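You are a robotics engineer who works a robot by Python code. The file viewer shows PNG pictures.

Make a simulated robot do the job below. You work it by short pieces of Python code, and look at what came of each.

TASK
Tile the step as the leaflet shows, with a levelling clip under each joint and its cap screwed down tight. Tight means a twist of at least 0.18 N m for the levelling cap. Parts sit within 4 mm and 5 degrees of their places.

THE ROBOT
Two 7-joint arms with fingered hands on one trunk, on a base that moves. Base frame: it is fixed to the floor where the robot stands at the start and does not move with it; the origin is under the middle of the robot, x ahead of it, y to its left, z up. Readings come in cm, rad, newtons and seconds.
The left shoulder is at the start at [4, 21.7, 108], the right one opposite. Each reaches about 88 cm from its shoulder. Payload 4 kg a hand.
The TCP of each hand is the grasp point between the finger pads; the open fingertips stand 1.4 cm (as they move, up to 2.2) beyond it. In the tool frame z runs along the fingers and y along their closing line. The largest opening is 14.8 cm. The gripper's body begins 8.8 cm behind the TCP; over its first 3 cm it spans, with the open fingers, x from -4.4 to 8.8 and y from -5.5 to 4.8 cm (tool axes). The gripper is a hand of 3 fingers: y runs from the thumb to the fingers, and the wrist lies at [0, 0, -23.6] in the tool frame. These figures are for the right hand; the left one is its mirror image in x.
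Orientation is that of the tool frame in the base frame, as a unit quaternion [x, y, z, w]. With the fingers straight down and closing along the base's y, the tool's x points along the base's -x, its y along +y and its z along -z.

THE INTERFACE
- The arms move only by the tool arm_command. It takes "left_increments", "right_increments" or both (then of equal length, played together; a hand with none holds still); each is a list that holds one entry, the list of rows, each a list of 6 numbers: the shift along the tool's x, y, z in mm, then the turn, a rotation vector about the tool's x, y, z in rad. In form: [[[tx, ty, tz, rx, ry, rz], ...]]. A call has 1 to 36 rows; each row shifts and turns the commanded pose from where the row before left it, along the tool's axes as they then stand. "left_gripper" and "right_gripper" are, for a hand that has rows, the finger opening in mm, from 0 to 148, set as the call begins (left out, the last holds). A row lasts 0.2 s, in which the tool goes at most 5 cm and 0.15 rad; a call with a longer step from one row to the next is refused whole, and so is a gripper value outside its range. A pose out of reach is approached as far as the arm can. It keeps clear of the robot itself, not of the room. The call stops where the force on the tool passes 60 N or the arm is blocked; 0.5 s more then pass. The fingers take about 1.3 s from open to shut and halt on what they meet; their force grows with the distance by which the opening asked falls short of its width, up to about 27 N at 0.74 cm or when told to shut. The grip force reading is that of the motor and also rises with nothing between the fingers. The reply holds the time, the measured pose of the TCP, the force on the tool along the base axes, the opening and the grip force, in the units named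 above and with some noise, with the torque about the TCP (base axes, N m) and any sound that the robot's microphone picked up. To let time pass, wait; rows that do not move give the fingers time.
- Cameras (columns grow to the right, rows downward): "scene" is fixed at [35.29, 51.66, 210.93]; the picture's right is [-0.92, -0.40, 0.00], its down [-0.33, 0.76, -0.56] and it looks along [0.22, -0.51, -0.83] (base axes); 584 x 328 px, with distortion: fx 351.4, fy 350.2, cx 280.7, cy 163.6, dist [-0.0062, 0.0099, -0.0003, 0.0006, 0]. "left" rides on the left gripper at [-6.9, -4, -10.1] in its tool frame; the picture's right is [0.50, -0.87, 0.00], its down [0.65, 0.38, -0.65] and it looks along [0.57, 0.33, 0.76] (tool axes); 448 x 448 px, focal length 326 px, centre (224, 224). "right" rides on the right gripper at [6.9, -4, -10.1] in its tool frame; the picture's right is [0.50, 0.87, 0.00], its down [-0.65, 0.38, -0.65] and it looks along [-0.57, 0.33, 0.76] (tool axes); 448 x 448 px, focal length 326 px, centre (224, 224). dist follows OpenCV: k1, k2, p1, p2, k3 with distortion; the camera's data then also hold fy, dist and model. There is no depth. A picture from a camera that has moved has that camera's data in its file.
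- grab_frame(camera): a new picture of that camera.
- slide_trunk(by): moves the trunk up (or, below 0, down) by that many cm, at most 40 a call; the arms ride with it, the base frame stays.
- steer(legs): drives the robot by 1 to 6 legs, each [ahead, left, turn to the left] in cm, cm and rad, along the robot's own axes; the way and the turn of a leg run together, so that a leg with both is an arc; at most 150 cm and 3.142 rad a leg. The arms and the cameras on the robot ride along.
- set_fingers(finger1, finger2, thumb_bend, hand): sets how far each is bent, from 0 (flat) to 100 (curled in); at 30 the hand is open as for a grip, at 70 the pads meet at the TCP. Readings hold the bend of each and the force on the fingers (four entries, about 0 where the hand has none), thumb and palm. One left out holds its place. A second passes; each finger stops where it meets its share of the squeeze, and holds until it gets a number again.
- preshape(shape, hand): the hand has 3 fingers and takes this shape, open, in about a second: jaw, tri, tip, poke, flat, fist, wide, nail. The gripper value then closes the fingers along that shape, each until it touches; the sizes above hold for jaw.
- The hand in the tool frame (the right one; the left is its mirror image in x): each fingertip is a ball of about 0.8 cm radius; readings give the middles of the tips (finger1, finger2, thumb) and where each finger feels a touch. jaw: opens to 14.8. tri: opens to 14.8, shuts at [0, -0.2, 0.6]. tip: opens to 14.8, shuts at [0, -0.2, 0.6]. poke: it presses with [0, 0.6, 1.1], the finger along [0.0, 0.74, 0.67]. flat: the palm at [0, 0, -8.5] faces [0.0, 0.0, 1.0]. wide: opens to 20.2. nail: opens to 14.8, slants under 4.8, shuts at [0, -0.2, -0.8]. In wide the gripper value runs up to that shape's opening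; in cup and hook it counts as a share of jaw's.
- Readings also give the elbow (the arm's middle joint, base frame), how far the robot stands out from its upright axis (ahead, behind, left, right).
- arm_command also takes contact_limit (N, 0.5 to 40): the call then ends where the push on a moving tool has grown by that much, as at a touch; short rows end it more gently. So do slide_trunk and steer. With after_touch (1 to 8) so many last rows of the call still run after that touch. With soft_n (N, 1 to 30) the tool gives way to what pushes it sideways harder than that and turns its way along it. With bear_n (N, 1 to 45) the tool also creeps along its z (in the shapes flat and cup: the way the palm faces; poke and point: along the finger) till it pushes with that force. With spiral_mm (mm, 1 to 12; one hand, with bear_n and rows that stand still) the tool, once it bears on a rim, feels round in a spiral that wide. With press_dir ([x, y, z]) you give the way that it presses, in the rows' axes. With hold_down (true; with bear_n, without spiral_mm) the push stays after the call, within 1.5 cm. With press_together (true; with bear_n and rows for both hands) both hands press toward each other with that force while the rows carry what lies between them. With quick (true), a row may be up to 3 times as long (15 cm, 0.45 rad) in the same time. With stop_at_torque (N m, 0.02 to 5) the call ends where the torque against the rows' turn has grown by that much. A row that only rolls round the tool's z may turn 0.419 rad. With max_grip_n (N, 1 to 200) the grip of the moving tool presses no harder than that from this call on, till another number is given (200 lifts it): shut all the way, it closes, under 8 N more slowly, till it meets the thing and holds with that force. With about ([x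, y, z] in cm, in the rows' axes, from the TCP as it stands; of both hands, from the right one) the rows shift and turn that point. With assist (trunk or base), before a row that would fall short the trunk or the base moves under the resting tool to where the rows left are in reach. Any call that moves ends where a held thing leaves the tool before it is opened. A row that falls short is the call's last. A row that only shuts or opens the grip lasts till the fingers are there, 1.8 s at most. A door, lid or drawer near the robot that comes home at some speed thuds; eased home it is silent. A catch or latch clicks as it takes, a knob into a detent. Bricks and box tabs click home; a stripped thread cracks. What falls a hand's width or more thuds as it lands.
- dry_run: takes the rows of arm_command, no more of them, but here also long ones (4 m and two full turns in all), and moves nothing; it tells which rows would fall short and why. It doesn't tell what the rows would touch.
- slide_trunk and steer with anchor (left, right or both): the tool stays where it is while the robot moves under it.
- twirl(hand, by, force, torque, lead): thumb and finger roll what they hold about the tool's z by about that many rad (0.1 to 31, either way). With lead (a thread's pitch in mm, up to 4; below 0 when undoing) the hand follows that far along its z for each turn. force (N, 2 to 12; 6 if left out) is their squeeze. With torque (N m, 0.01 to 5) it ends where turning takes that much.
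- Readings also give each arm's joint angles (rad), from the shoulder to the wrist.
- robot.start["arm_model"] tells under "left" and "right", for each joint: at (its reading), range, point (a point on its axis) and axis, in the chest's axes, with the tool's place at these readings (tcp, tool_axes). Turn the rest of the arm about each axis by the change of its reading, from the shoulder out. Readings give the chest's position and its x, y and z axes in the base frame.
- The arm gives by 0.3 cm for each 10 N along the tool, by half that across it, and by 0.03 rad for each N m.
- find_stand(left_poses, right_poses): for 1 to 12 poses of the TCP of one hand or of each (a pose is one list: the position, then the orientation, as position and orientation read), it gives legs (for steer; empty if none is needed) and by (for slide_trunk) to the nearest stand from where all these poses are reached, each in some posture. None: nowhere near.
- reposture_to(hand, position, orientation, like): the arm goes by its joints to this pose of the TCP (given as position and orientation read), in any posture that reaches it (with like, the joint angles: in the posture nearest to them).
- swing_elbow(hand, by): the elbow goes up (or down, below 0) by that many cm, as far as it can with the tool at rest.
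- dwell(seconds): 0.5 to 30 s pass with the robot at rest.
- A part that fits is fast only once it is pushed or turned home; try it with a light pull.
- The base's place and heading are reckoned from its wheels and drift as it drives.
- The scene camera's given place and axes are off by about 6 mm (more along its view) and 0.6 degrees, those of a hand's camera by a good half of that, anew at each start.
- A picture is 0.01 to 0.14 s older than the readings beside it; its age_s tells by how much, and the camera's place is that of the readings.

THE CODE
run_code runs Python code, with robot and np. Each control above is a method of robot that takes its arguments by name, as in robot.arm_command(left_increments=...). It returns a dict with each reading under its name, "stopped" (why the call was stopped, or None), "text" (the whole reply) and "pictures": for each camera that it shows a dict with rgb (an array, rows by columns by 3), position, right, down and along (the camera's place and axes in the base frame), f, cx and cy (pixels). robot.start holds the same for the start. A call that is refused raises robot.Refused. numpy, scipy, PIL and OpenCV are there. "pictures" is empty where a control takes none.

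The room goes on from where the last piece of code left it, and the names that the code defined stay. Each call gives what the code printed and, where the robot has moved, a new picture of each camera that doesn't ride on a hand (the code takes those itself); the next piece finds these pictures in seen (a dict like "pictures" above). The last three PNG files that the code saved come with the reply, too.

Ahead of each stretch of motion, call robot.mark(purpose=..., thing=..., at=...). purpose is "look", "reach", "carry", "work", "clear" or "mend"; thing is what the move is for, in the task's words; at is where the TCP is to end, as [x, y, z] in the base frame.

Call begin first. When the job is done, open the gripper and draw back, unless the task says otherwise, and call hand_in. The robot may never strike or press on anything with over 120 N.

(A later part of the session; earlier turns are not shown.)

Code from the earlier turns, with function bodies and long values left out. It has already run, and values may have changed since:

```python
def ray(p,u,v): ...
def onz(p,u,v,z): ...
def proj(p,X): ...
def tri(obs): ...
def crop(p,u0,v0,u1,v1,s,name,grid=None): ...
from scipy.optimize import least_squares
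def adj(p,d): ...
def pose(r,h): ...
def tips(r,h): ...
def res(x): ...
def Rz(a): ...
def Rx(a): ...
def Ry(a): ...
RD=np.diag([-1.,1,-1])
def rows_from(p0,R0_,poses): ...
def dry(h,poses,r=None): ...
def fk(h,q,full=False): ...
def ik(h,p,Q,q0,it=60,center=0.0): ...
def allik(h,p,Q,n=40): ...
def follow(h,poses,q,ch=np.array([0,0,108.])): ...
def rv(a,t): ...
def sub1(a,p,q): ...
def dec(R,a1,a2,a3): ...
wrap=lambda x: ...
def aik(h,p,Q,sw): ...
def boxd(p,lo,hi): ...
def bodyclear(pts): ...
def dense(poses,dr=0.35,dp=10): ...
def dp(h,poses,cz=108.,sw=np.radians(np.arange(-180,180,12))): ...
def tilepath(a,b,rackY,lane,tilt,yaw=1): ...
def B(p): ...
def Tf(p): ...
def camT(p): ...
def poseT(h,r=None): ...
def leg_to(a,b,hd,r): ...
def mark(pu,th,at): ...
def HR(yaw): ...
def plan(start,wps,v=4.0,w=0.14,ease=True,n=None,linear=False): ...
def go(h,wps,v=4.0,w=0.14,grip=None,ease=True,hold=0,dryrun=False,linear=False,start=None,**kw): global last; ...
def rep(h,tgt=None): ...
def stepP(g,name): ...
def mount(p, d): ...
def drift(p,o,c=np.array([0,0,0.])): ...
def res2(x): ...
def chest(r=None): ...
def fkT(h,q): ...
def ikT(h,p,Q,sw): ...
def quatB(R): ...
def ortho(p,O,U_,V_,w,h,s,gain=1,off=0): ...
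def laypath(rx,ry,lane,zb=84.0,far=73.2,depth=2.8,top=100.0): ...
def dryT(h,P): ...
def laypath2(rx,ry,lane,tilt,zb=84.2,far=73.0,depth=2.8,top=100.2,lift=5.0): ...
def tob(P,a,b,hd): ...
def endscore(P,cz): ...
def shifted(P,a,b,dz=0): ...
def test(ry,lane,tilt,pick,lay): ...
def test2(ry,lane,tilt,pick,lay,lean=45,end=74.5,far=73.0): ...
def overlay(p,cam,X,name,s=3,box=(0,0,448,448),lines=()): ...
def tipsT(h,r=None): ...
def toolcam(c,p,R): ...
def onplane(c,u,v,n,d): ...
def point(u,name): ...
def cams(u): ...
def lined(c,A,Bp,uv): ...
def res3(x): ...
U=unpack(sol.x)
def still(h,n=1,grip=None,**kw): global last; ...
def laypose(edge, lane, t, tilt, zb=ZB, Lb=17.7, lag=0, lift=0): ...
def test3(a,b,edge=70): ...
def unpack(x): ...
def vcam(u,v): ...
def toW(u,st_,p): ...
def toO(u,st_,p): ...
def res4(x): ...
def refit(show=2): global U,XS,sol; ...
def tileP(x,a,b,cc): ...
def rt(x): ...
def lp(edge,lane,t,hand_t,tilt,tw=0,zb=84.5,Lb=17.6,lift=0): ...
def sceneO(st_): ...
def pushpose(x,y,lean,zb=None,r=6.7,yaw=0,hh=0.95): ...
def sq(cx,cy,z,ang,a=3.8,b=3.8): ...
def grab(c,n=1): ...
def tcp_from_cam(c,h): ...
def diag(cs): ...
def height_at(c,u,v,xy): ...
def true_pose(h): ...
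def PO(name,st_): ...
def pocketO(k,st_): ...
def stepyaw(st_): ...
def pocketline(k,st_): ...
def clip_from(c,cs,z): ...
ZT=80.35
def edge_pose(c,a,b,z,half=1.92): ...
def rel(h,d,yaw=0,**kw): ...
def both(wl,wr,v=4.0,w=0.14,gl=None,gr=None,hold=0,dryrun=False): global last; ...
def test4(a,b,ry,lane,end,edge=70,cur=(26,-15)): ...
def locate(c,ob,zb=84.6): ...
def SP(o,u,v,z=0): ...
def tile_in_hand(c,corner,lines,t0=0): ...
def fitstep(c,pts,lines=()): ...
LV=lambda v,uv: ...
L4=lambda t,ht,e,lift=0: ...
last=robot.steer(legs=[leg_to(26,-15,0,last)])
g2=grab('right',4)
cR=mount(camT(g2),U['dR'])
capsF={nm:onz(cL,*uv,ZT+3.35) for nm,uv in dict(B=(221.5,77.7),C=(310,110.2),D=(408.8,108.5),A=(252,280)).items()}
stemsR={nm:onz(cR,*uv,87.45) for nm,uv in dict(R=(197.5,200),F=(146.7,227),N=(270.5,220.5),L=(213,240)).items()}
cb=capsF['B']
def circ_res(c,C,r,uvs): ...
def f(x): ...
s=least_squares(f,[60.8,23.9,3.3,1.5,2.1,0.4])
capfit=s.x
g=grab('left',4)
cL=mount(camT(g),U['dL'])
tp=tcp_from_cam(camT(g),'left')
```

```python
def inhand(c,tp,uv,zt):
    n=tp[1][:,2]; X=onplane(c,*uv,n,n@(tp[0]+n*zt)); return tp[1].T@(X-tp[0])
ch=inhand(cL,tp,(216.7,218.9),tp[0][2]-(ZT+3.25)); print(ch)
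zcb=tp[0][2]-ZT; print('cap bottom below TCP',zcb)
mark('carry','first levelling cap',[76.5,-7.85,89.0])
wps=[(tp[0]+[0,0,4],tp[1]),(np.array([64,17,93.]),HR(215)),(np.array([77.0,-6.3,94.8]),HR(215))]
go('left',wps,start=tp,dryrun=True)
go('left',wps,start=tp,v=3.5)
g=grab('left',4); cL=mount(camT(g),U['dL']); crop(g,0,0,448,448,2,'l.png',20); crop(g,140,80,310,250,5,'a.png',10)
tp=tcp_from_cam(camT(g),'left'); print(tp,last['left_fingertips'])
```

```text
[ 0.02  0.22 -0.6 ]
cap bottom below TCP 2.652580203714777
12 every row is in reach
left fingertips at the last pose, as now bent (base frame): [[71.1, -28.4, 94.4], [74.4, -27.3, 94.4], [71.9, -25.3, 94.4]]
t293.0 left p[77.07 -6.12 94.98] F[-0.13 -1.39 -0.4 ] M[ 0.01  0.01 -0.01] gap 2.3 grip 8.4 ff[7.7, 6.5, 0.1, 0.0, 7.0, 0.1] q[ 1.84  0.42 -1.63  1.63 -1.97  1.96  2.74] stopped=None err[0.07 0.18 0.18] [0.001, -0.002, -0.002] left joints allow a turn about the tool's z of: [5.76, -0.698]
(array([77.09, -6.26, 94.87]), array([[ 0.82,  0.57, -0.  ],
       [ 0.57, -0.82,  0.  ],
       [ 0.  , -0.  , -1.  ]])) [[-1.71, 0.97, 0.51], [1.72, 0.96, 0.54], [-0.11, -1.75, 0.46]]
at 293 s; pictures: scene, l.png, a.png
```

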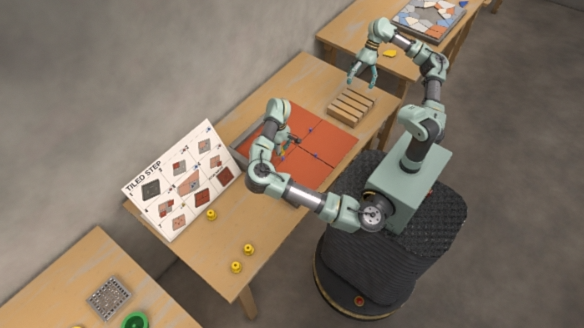

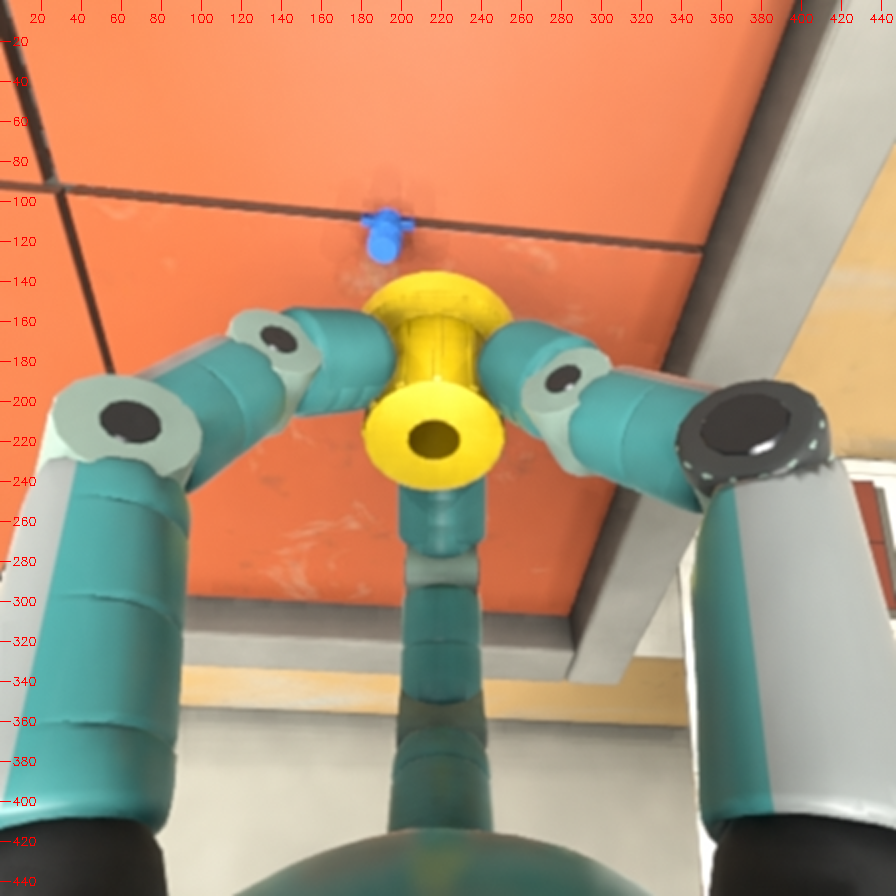

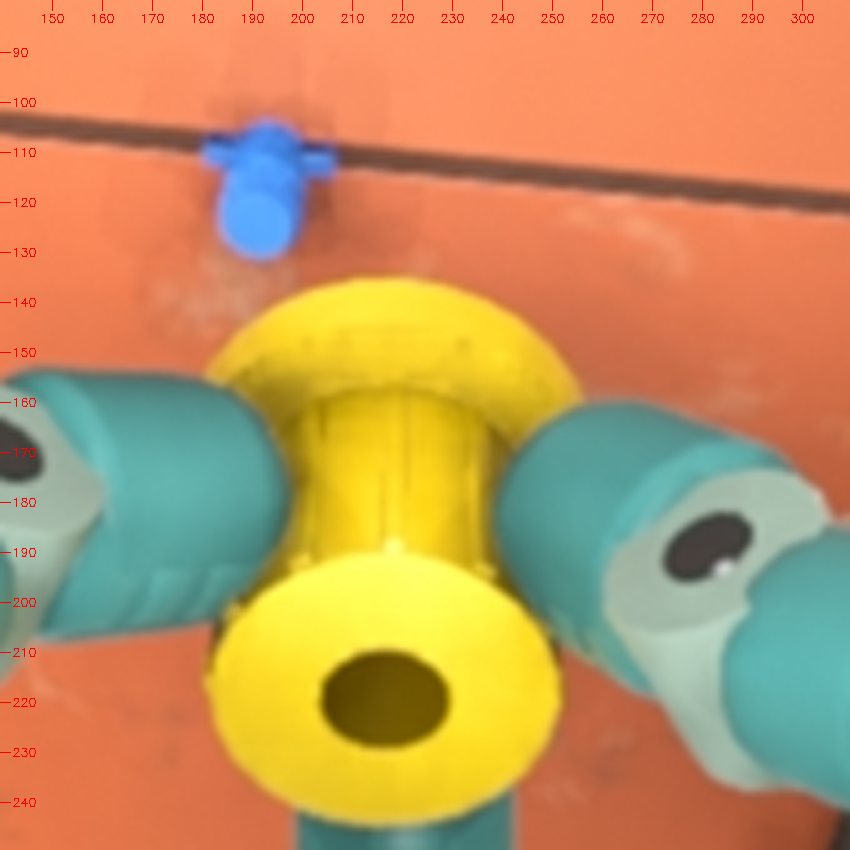

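```python
for z in (85.35,85.55,85.75):
    a,b=onz(cL,350.5,124,z),onz(cL,29,93.5,z)
    print(z,np.linalg.norm(a-b),'joint',onz(cL,193.5,109.2,z),'blade',onz(cL,193.6,110.9,z+0.45),'top',onz(cL,191.5,124.3,z+2.25))
print(inhand(cL,tp,(216.7,219.3),-0.6))
```

```text
85.35 20.048348813142326 joint [76.87 -8.01 85.35] blade [76.8  -7.97 85.8 ] top [76.87 -7.98 87.6 ]
85.55 19.849144854536522 joint [76.79 -8.   85.55] blade [76.72 -7.96 86.  ] top [76.78 -7.97 87.8 ]
85.75 19.649940895930722 joint [76.71 -7.99 85.75] blade [76.64 -7.95 86.2 ] top [76.69 -7.96 88.  ]
[ 0.04  0.23 -0.6 ]
at 293 s; pictures: none, as the robot has not moved
```

```python
stem=np.array([76.84,-7.98]); ch=np.array([0.03,0.22,0])
Rc=HR(215); pc=np.r_[stem,0]-Rc@ch
go('left',[(pc+[0,0.3,92.5],Rc),(pc+[0,0,90.8],Rc)],start=tp,v=1.5)
g=grab('left',4); cL=mount(camT(g),U['dL']); crop(g,0,0,448,448,2,'l.png',20)
tp=tcp_from_cam(camT(g),'left'); print(tp[0],tp[0]+tp[1]@ch)
g2=grab('right',6); crop(g2,170,205,260,285,10,'r.png',10)
```

```text
t295.0 left p[76.74 -7.72 90.83] F[-0.1  -0.76  0.7 ] M[0.   0.   0.03] gap 2.29 grip 8.8 ff[7.9, 6.2, 0.1, 0.0, 6.9, 0.0] q[ 1.75  0.4  -1.63  1.66 -2.01  1.9   2.83] stopped=None err[0.05 0.1  0.03] [-0.006, 0.004, 0.006] left joints allow a turn about the tool's z of: [5.934, -0.175]
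[76.72 -7.85 90.8 ] [76.87 -8.01 90.8 ]
at 295 s; pictures: scene, l.png, r.png
```

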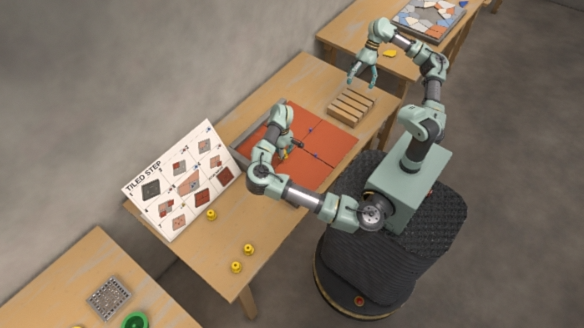

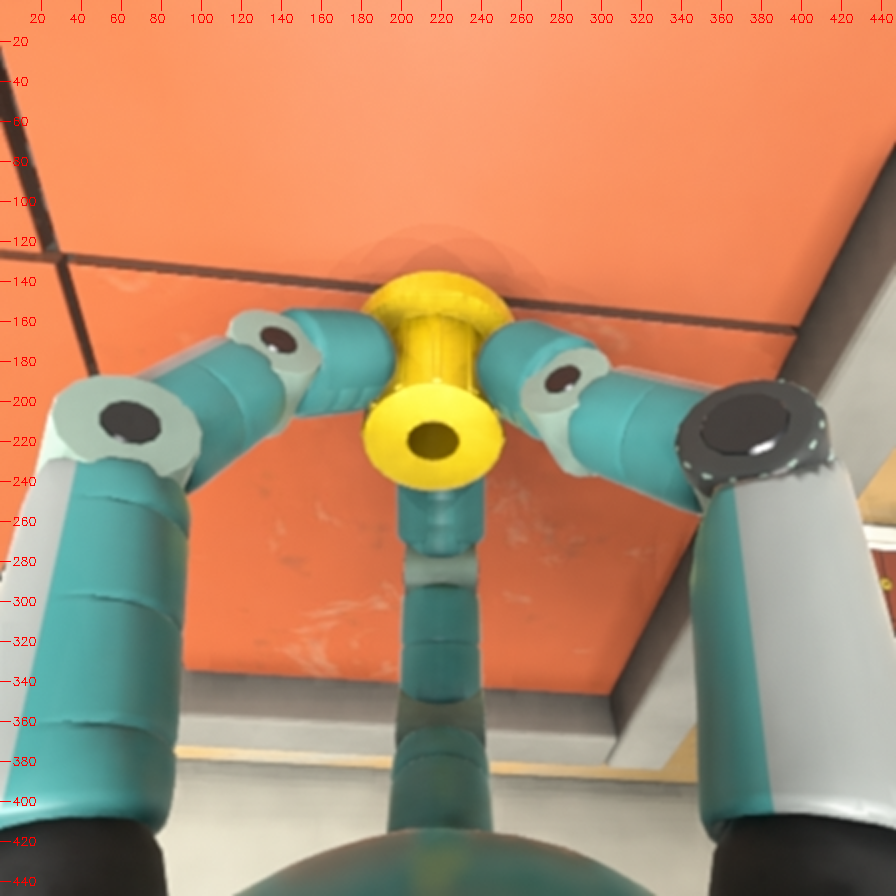

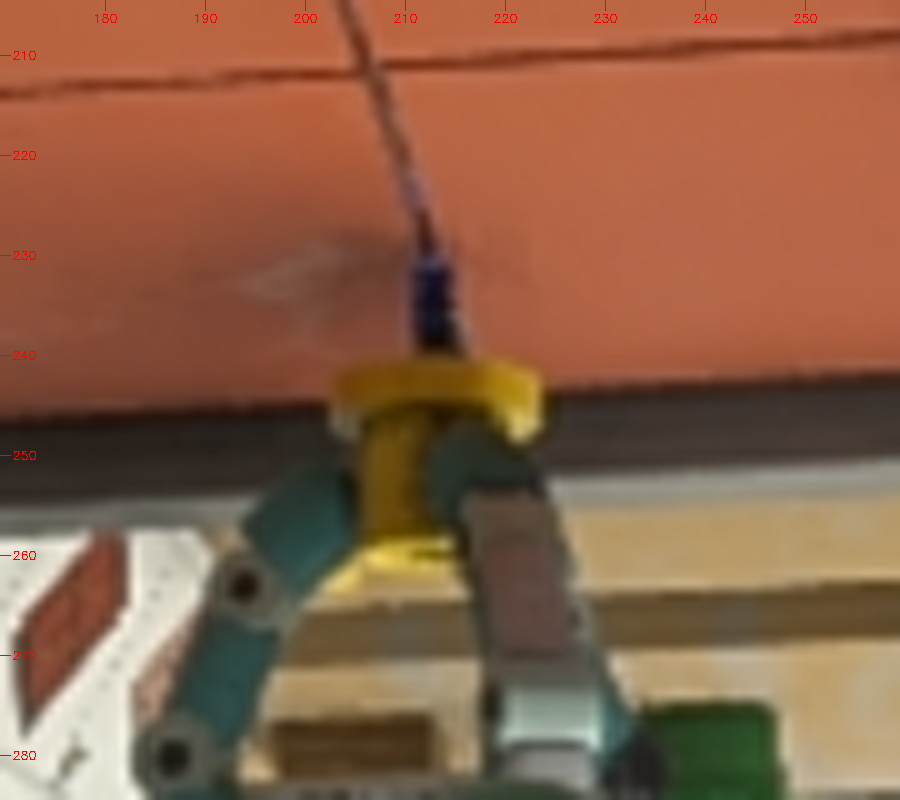

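```python
go('left',[(np.r_[tp[0][:2],88.0],tp[1])],start=tp,v=0.3,contact_limit=2.5)
g=grab('left',4); cL=mount(camT(g),U['dL']); crop(g,140,100,310,270,5,'a.png',10)
tp=tcp_from_cam(camT(g),'left'); print(tp[0],tp[0]+tp[1]@ch)
g2=grab('right',6); crop(g2,170,205,260,285,10,'r.png',10)
```

```text
t297.0 left p[76.66 -7.66 89.49] F[-1.46  0.    0.8 ] M[ 0.02  0.04 -0.04] gap 2.23 grip 10.4 ff[9.7, 7.5, 0.0, 0.0, 8.9, 0.0] q[ 1.73  0.41 -1.63  1.67 -2.03  1.88  2.85] stopped=stopped in row 8 (left hand): the force on the tool changed by as much as was asked; the commanded pose now lies on the row's line, as far along as the tool got err[-0.06  0.19  1.49] [-0.0, 0.001, -0.002] left joints allow a turn about the tool's z of: [5.934, -0.175] stopped in row 8 (left hand): the force on the tool changed by as much as was asked; the commanded pose now lies on the row's line, as far along as the tool got
[76.59 -7.82 89.53] [76.74 -7.98 89.53]
at 297 s; pictures: scene, a.png, r.png
```

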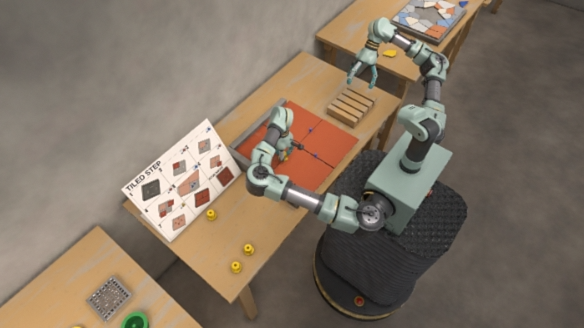

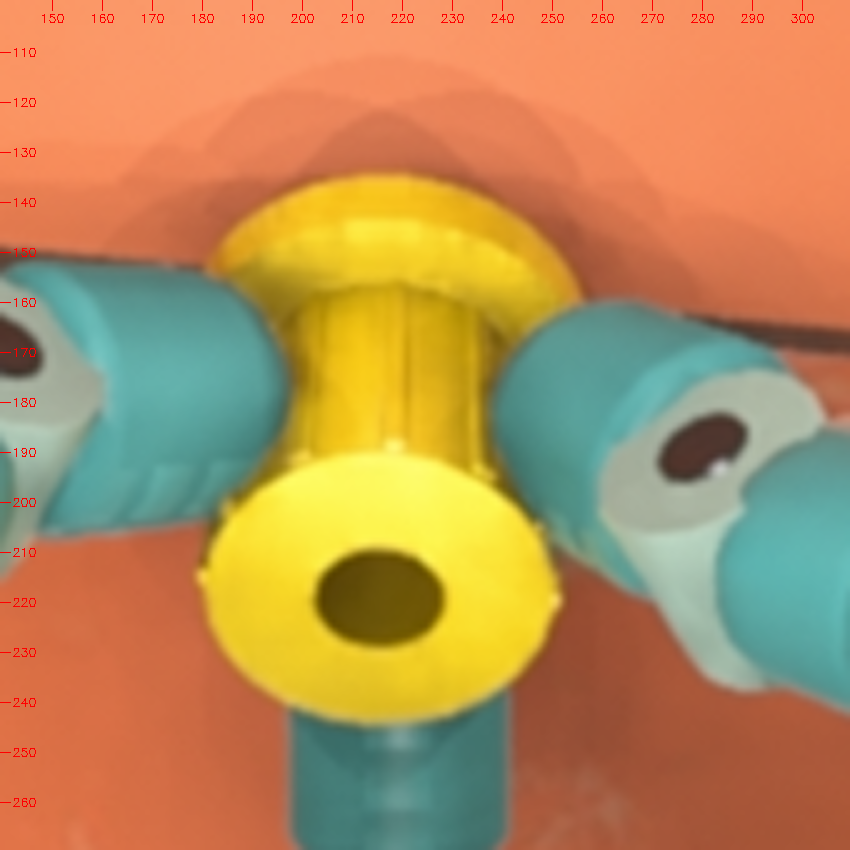

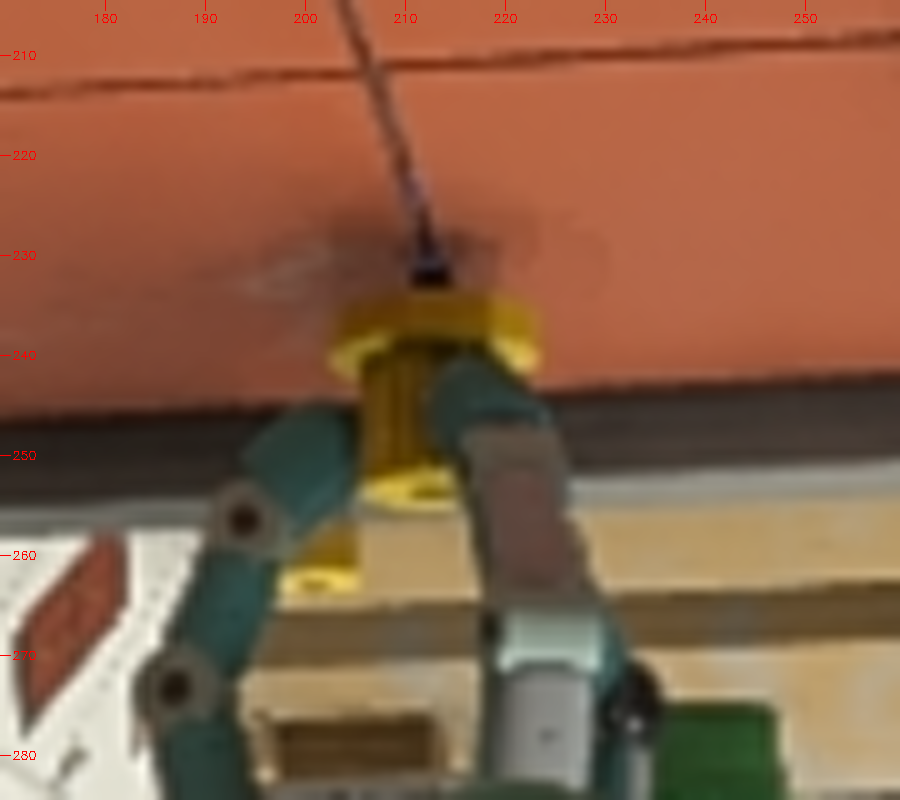

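```python
def roll(ang,step=0.35,h='left',**kw):
    global last
    n=int(np.ceil(abs(ang)/step))+1; w=np.ones(n); w[0]=w[-1]=0.5; w=w/w.sum()*ang
    last=robot.arm_command(**{h+'_increments':[[[0,0,0,0,0,float(a)] for a in w]]},**kw); rep(h)
def psi(tp): return np.degrees(np.arctan2((tp[1]@RD.T)[1,0],(tp[1]@RD.T)[0,0]))
def look(box=(170,205,260,285)):
    global g,cL,tp,g2
    g=grab('left',3); cL=mount(camT(g),U['dL']); crop(g,0,0,448,448,2,'l.png',20)
    tp=tcp_from_cam(camT(g),'left'); print('tcp',tp[0],'cap',tp[0]+tp[1]@ch,'psi',psi(tp).round(1),last['left_fingertips'])
    g2=grab('right',4); crop(g2,*box,10,'r.png',10)
mark('work','first levelling cap',[76.7,-7.85,88.05])
roll(3.0,0.3,about=[float(x) for x in ch],bear_n=2.5,stop_at_torque=0.15)
look()
```

```text
t299.8 left p[76.84 -8.03 89.42] F[-2.72  0.06  2.6 ] M[-0.02  0.01  0.04] gap 2.34 grip 11.8 ff[11.3, 10.4, 0.0, 0.1, 9.4, 0.0] q[ 1.88  0.36 -1.87  1.65 -1.78  1.64 -0.09] stopped=None left joints allow a turn about the tool's z of: [2.793, -3.665]
tcp [76.84 -8.17 89.34] cap [76.67 -8.03 89.34] psi 43.4 [[-1.66, 0.97, 0.55], [1.7, 0.99, 0.51], [0.02, -1.6, 0.58]]
at 300 s; pictures: scene, l.png, r.png
```

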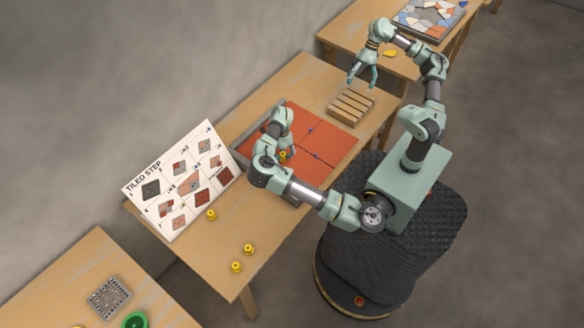

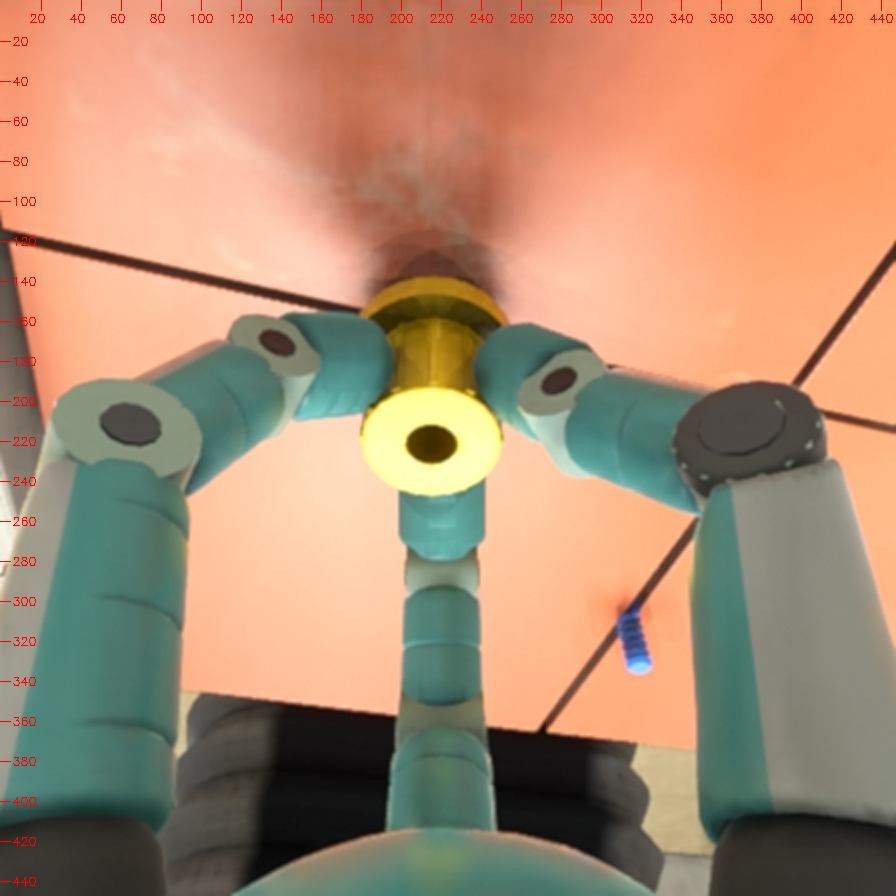

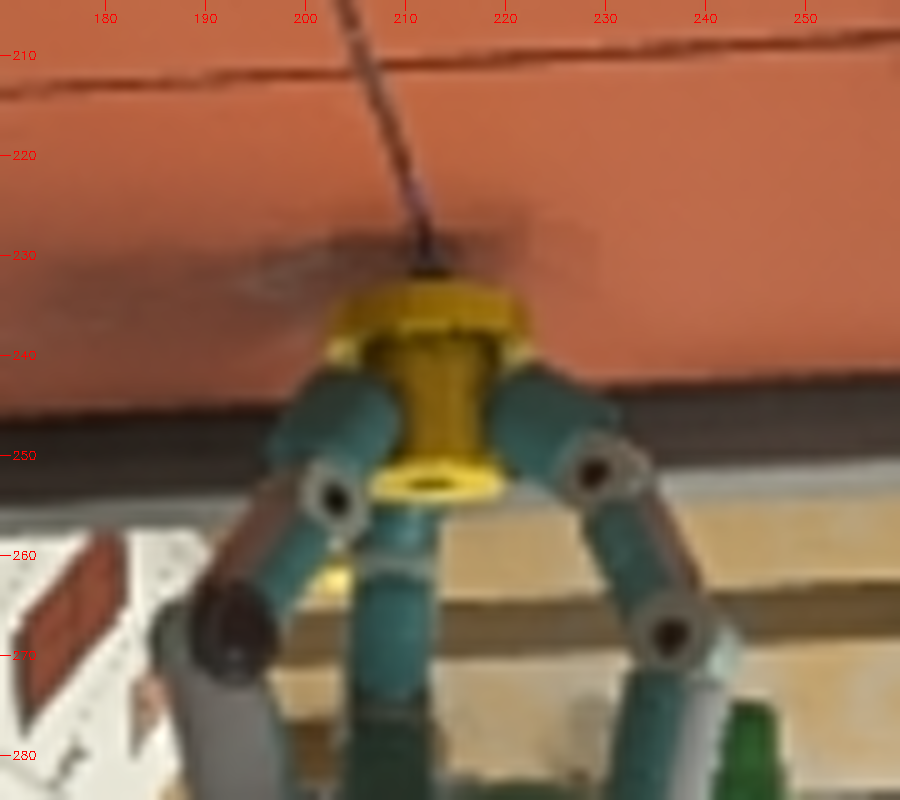

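```python
def roll(ang,step=0.38,h='left',shift=None,pre=0,post=0,grip=None,**kw):
    global last
    n=int(np.ceil(abs(ang)/step))+1; w=np.ones(n); w[0]=w[-1]=0.5; w=w/w.sum()*ang
    rows=[[0.0]*6 for _ in range(pre)]+[[0,0,0,0,0,float(a)] for a in w]+[[0.0]*6 for _ in range(post)]
    if shift is not None:
        d=poseT(h)[1].T@np.array(shift,float)*10; rows[0][:3]=[float(x) for x in d]
        if pre==0: rows[0][5]=min(rows[0][5],0.14) if ang>0 else max(rows[0][5],-0.14)
    a={h+'_increments':[rows]}
    if grip is not None: a[h+'_gripper']=grip
    last=robot.arm_command(**a,**kw); rep(h); 
    if h+'_mean force' in last: print('mean',Tf(last[h+'_mean force']))
AB=lambda:[float(x) for x in ch]
roll(2.6,shift=[-0.14,0,0],about=AB(),bear_n=2.5,stop_at_torque=0.15)
look()
```

```text
t302.2 left p[76.47 -7.78 89.3 ] F[-0.53  0.78  1.  ] M[0.01 0.04 0.02] gap 2.28 grip 8.5 ff[9.1, 7.3, 0.0, 0.0, 7.2, 0.0] q[ 1.94  0.36 -1.97  1.68 -1.68  1.52 -2.6 ] stopped=None left joints allow a turn about the tool's z of: [0.349, -6.109]
tcp [76.41 -8.01 89.2 ] cap [76.63 -8.03 89.2 ] psi -102.9 [[-1.75, 1.01, 0.48], [1.58, 1.06, 0.49], [0.05, -1.71, 0.44]]
at 302 s; pictures: scene, l.png, r.png
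```

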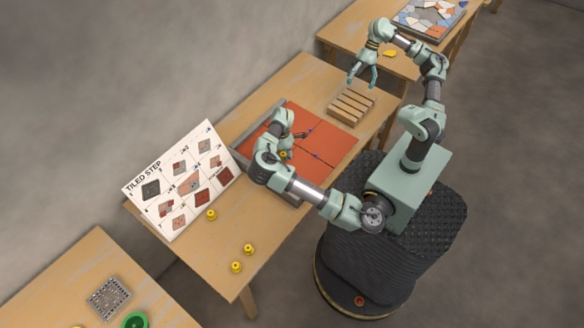

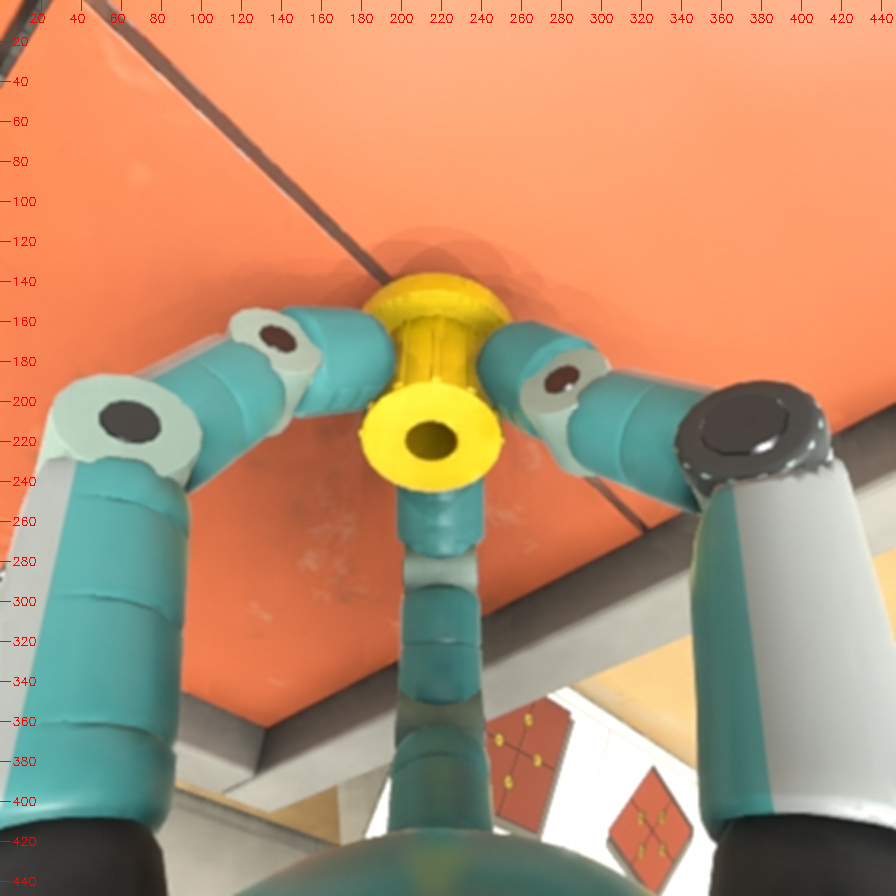

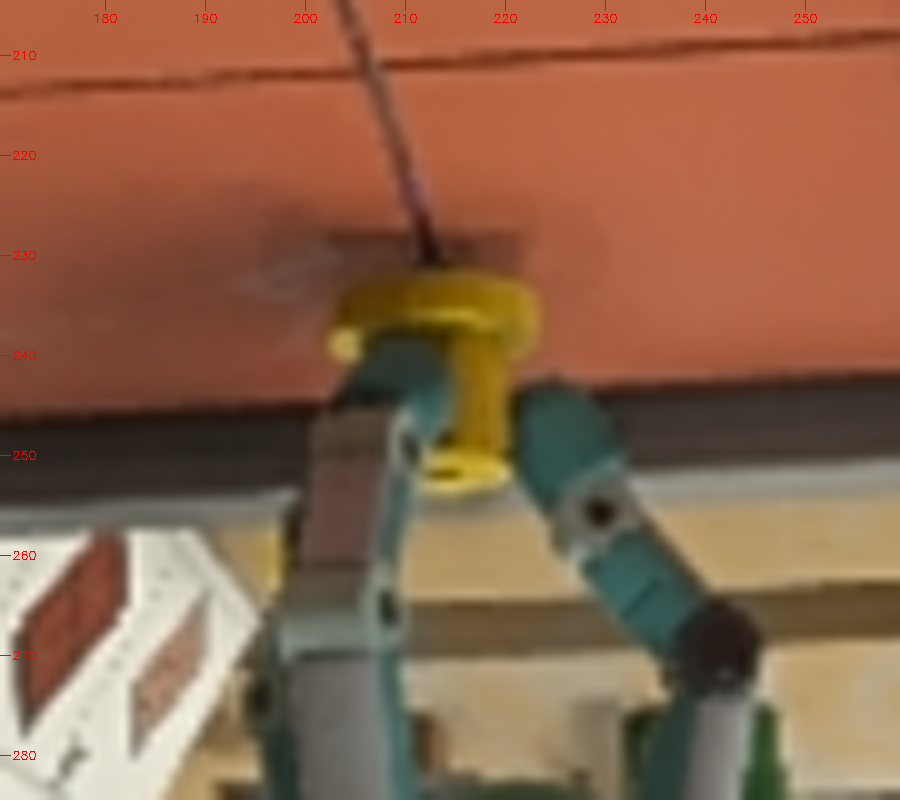

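```python
roll(-5.6,step=0.41,pre=1,grip=40,about=AB())
print(true_pose('left')[0])
roll(5.6,pre=1,grip=0,about=AB(),bear_n=2.5,stop_at_torque=0.15)
look()
```

```text
t306.7 left p[76.56 -7.71 89.18] F[-0.41 -0.01  0.3 ] M[ 0.02 -0.03 -0.04] gap 4.05 grip 0.1 ff[0.0, 0.0, 0.0, 0.1, 0.0, 0.0] q[ 1.7   0.41 -1.61  1.68 -2.06  1.91  2.89] stopped=None left joints allow a turn about the tool's z of: [5.934, -0.524]
[76.51 -7.79 89.14]
t312.6 left p[76.62 -7.89 88.78] F[0.55 1.72 1.2 ] M[0.02 0.03 0.01] gap 2.33 grip 11.9 ff[12.1, 10.4, 0.1, 0.0, 9.9, 0.0] q[ 1.94  0.36 -1.97  1.68 -1.69  1.51 -2.6 ] stopped=None left joints allow a turn about the tool's z of: [0.349, -6.109]
tcp [76.49 -7.96 88.77] cap [76.71 -7.98 88.77] psi -102.9 [[-1.67, 1.0, 0.56], [1.55, 1.02, 0.44], [-0.04, -1.68, 0.5]]
at 313 s; pictures: scene, l.png, r.png
```

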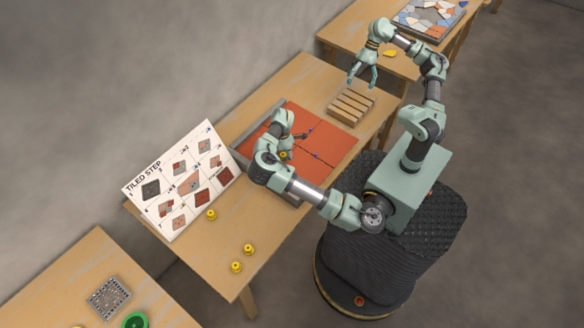

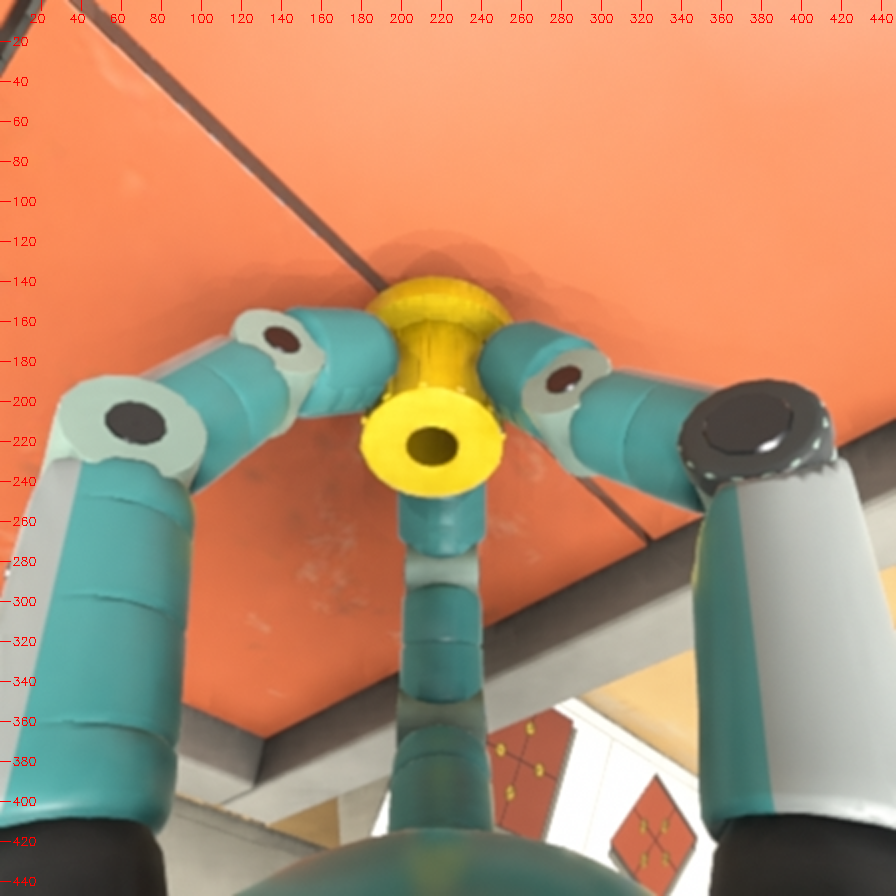

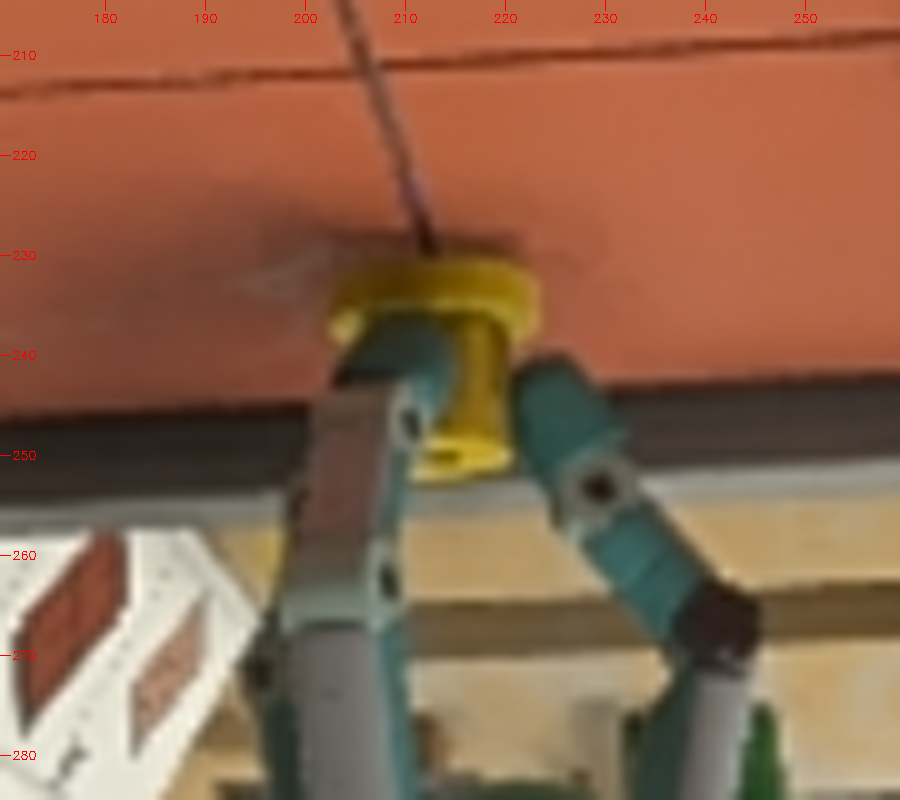

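```python
roll(-5.6,step=0.41,pre=1,grip=40,about=AB(),shift=[0,0.04,0.12])
print(true_pose('left')[0])
roll(5.6,pre=1,grip=0,about=AB(),bear_n=2.5,stop_at_torque=0.12)
look()
```

```text
t316.3 left p[76.56 -7.61 88.86] F[0.98 0.59 0.1 ] M[-0.01  0.02 -0.02] gap 4.05 grip 0.0 ff[0.0, 0.0, 0.0, 0.0, 0.1, 0.1] q[ 1.68  0.41 -1.59  1.68 -2.09  1.92  2.89] stopped=None left joints allow a turn about the tool's z of: [5.934, -0.524]
[76.52 -7.7  88.83]
t322.3 left p[76.46 -7.83 88.41] F[ 1.41 -0.95  1.5 ] M[-0.03  0.01  0.01] gap 2.41 grip 8.7 ff[9.7, 7.7, 0.0, 0.0, 6.4, 0.1] q[ 1.92  0.35 -1.98  1.68 -1.7   1.5  -2.59] stopped=None left joints allow a turn about the tool's z of: [0.349, -6.109]
tcp [76.59 -7.85 88.38] cap [76.82 -7.87 88.38] psi -103.1 [[-1.64, 0.93, 0.55], [1.55, 1.03, 0.54], [0.06, -1.76, 0.48]]
at 322 s; pictures: scene, l.png, r.png
```

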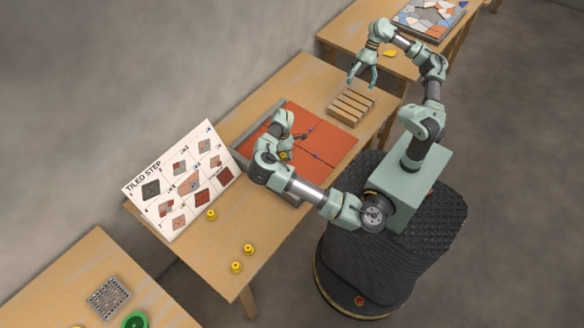

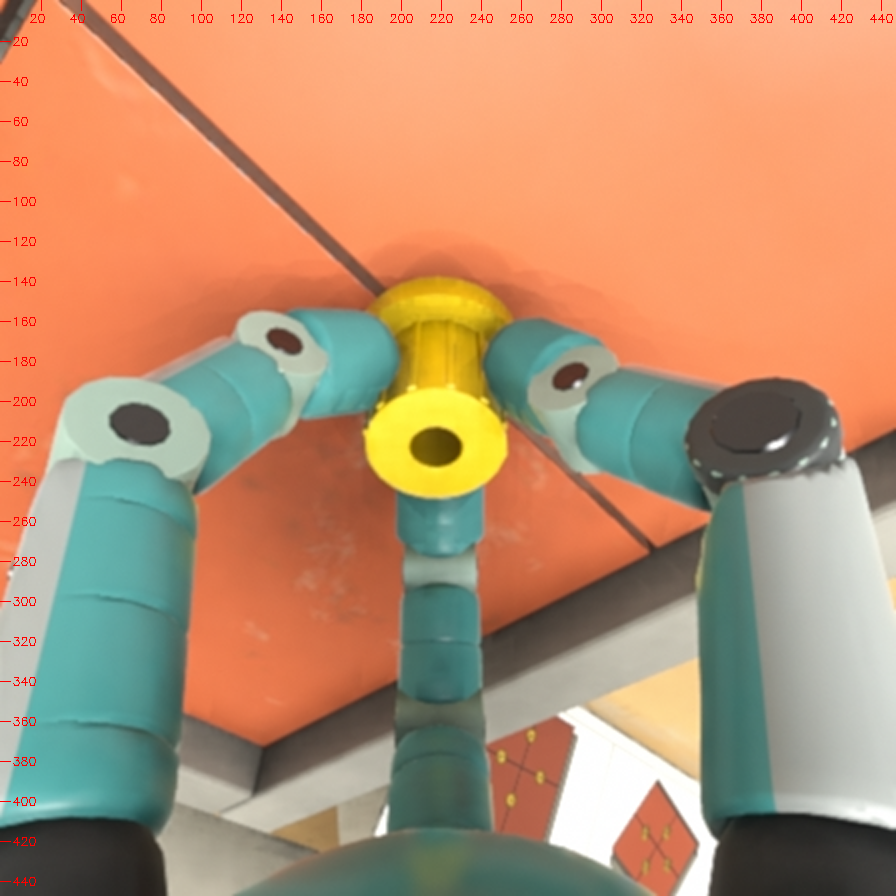

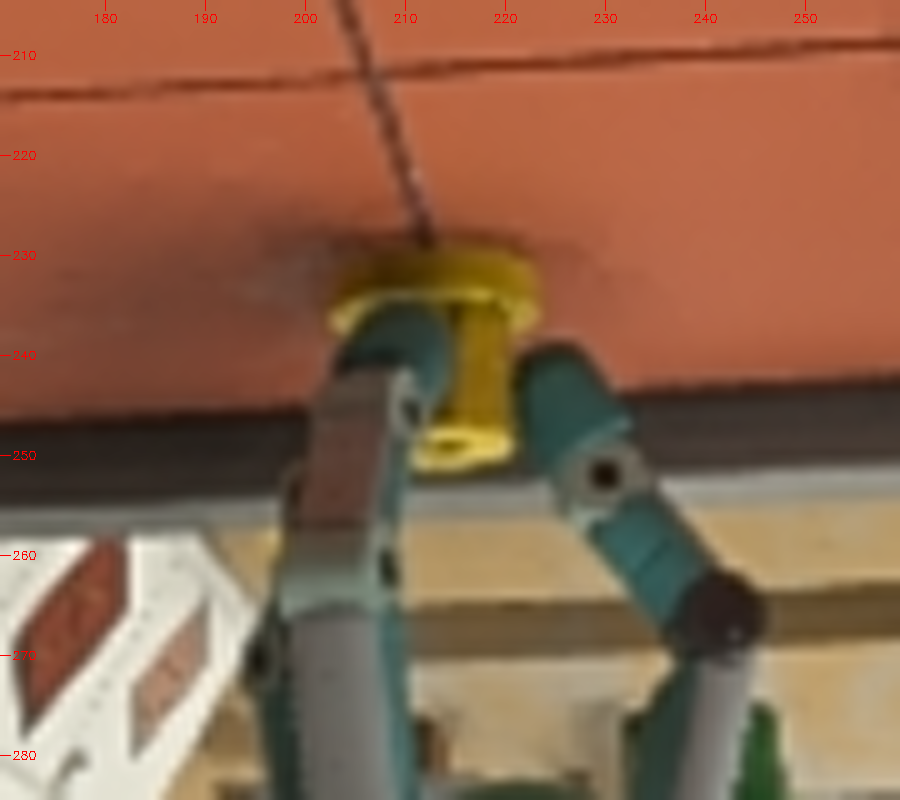

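```python
roll(-5.6,step=0.41,pre=1,grip=40,about=AB(),shift=[0.03,-0.04,0.15])
print(true_pose('left')[0])
roll(5.6,step=0.3,pre=1,grip=0,about=AB(),bear_n=2.5,stop_at_torque=0.1)
look()
```

```text
t326.0 left p[76.59 -7.78 88.61] F[ 0.99 -0.55  0.  ] M[0.02 0.01 0.  ] gap 4.01 grip 0.1 ff[0.0, 0.0, 0.0, 0.0, 0.0, 0.0] q[ 1.67  0.41 -1.59  1.68 -2.09  1.92  2.89] stopped=None left joints allow a turn about the tool's z of: [5.934, -0.524]
[76.64 -8.03 88.6 ]
t332.2 left p[76.56 -7.89 88.1 ] F[ 1.63 -1.72  1.6 ] M[ 0.03 -0.02  0.01] gap 2.4 grip 12.3 ff[12.6, 12.7, 0.1, 0.0, 8.7, 0.0] q[ 1.92  0.35 -1.98  1.68 -1.7   1.49 -2.58] stopped=None left joints allow a turn about the tool's z of: [0.349, -6.109]
tcp [76.55 -8.03 87.9 ] cap [76.77 -8.05 87.9 ] psi -102.9 [[-1.5, 0.85, 0.58], [1.67, 1.02, 0.5], [-0.09, -1.81, 0.48]]
at 332 s; pictures: scene, l.png, r.png
```

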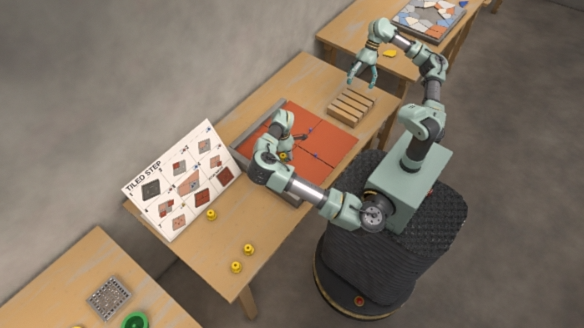

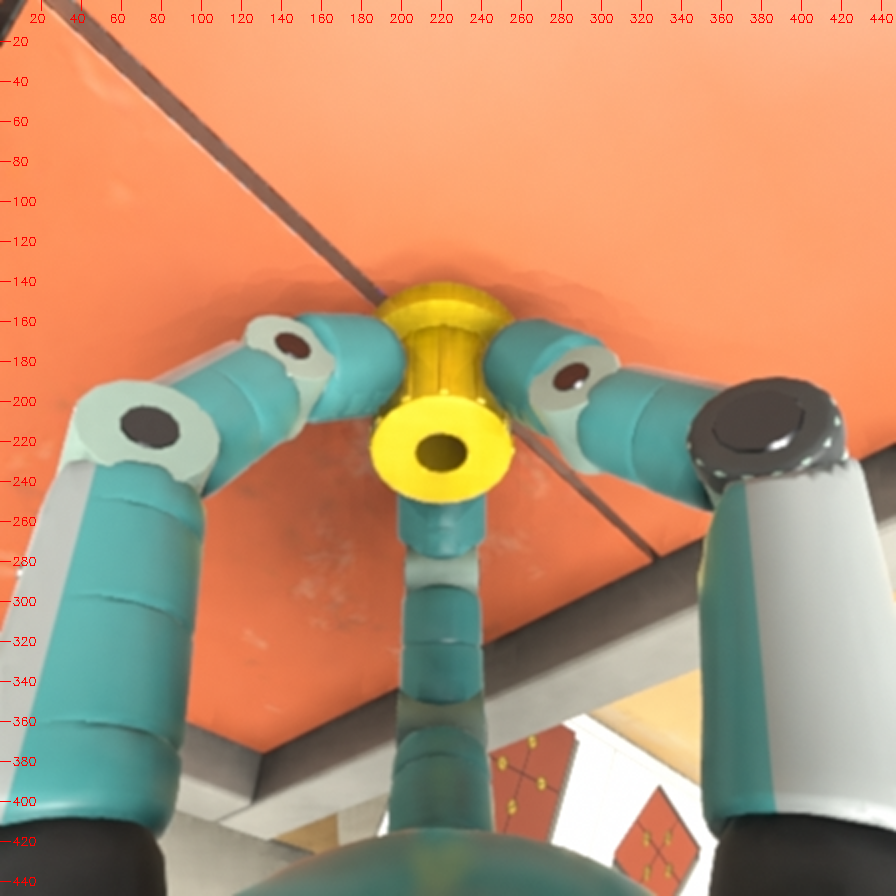

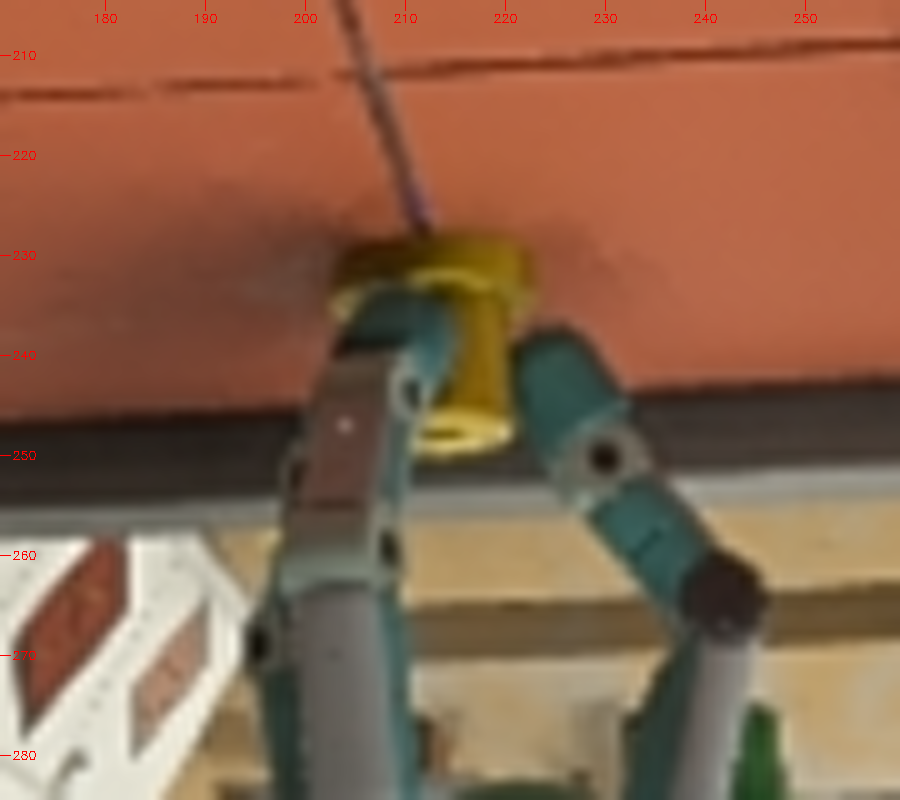

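```python
roll(-5.6,step=0.41,pre=1,grip=40,about=AB(),shift=[0.0,0.0,0.3])
print(true_pose('left')[0])
roll(5.6,step=0.17,pre=1,grip=0,about=AB(),bear_n=2.0,stop_at_torque=0.1)
look()
```

```text
t336.0 left p[76.73 -7.69 88.31] F[-0.17 -0.88 -0.2 ] M[ 0.03 -0.    0.01] gap 3.96 grip 0.1 ff[0.1, 0.1, 0.1, 0.0, 0.0, 0.0] q[ 1.67  0.41 -1.59  1.68 -2.1   1.91  2.89] stopped=None left joints allow a turn about the tool's z of: [5.934, -0.524]
[76.65 -7.89 88.29]
t342.3 left p[76.83 -8.   88.11] F[-2.21 -0.63  0.5 ] M[0.03 0.02 0.11] gap 2.23 grip 12.0 ff[13.5, 11.7, 0.0, 0.1, 9.8, 0.0] q[ 1.84  0.37 -1.87  1.66 -1.81  1.62 -0.17] stopped=stopped in row 21 (left hand): the torque grew by the amount asked; the commanded pose is now the measured one left joints allow a turn about the tool's z of: [2.793, -3.665] stopped in row 21 (left hand): the torque grew by the amount asked; the commanded pose is now the measured one
tcp [76.85 -8.19 88.07] cap [76.69 -8.03 88.07] psi 37.2 [[-1.45, 1.21, 0.58], [1.69, 0.67, 0.49], [-0.05, -1.68, 0.52]]
at 342 s; pictures: scene, l.png, r.png
```

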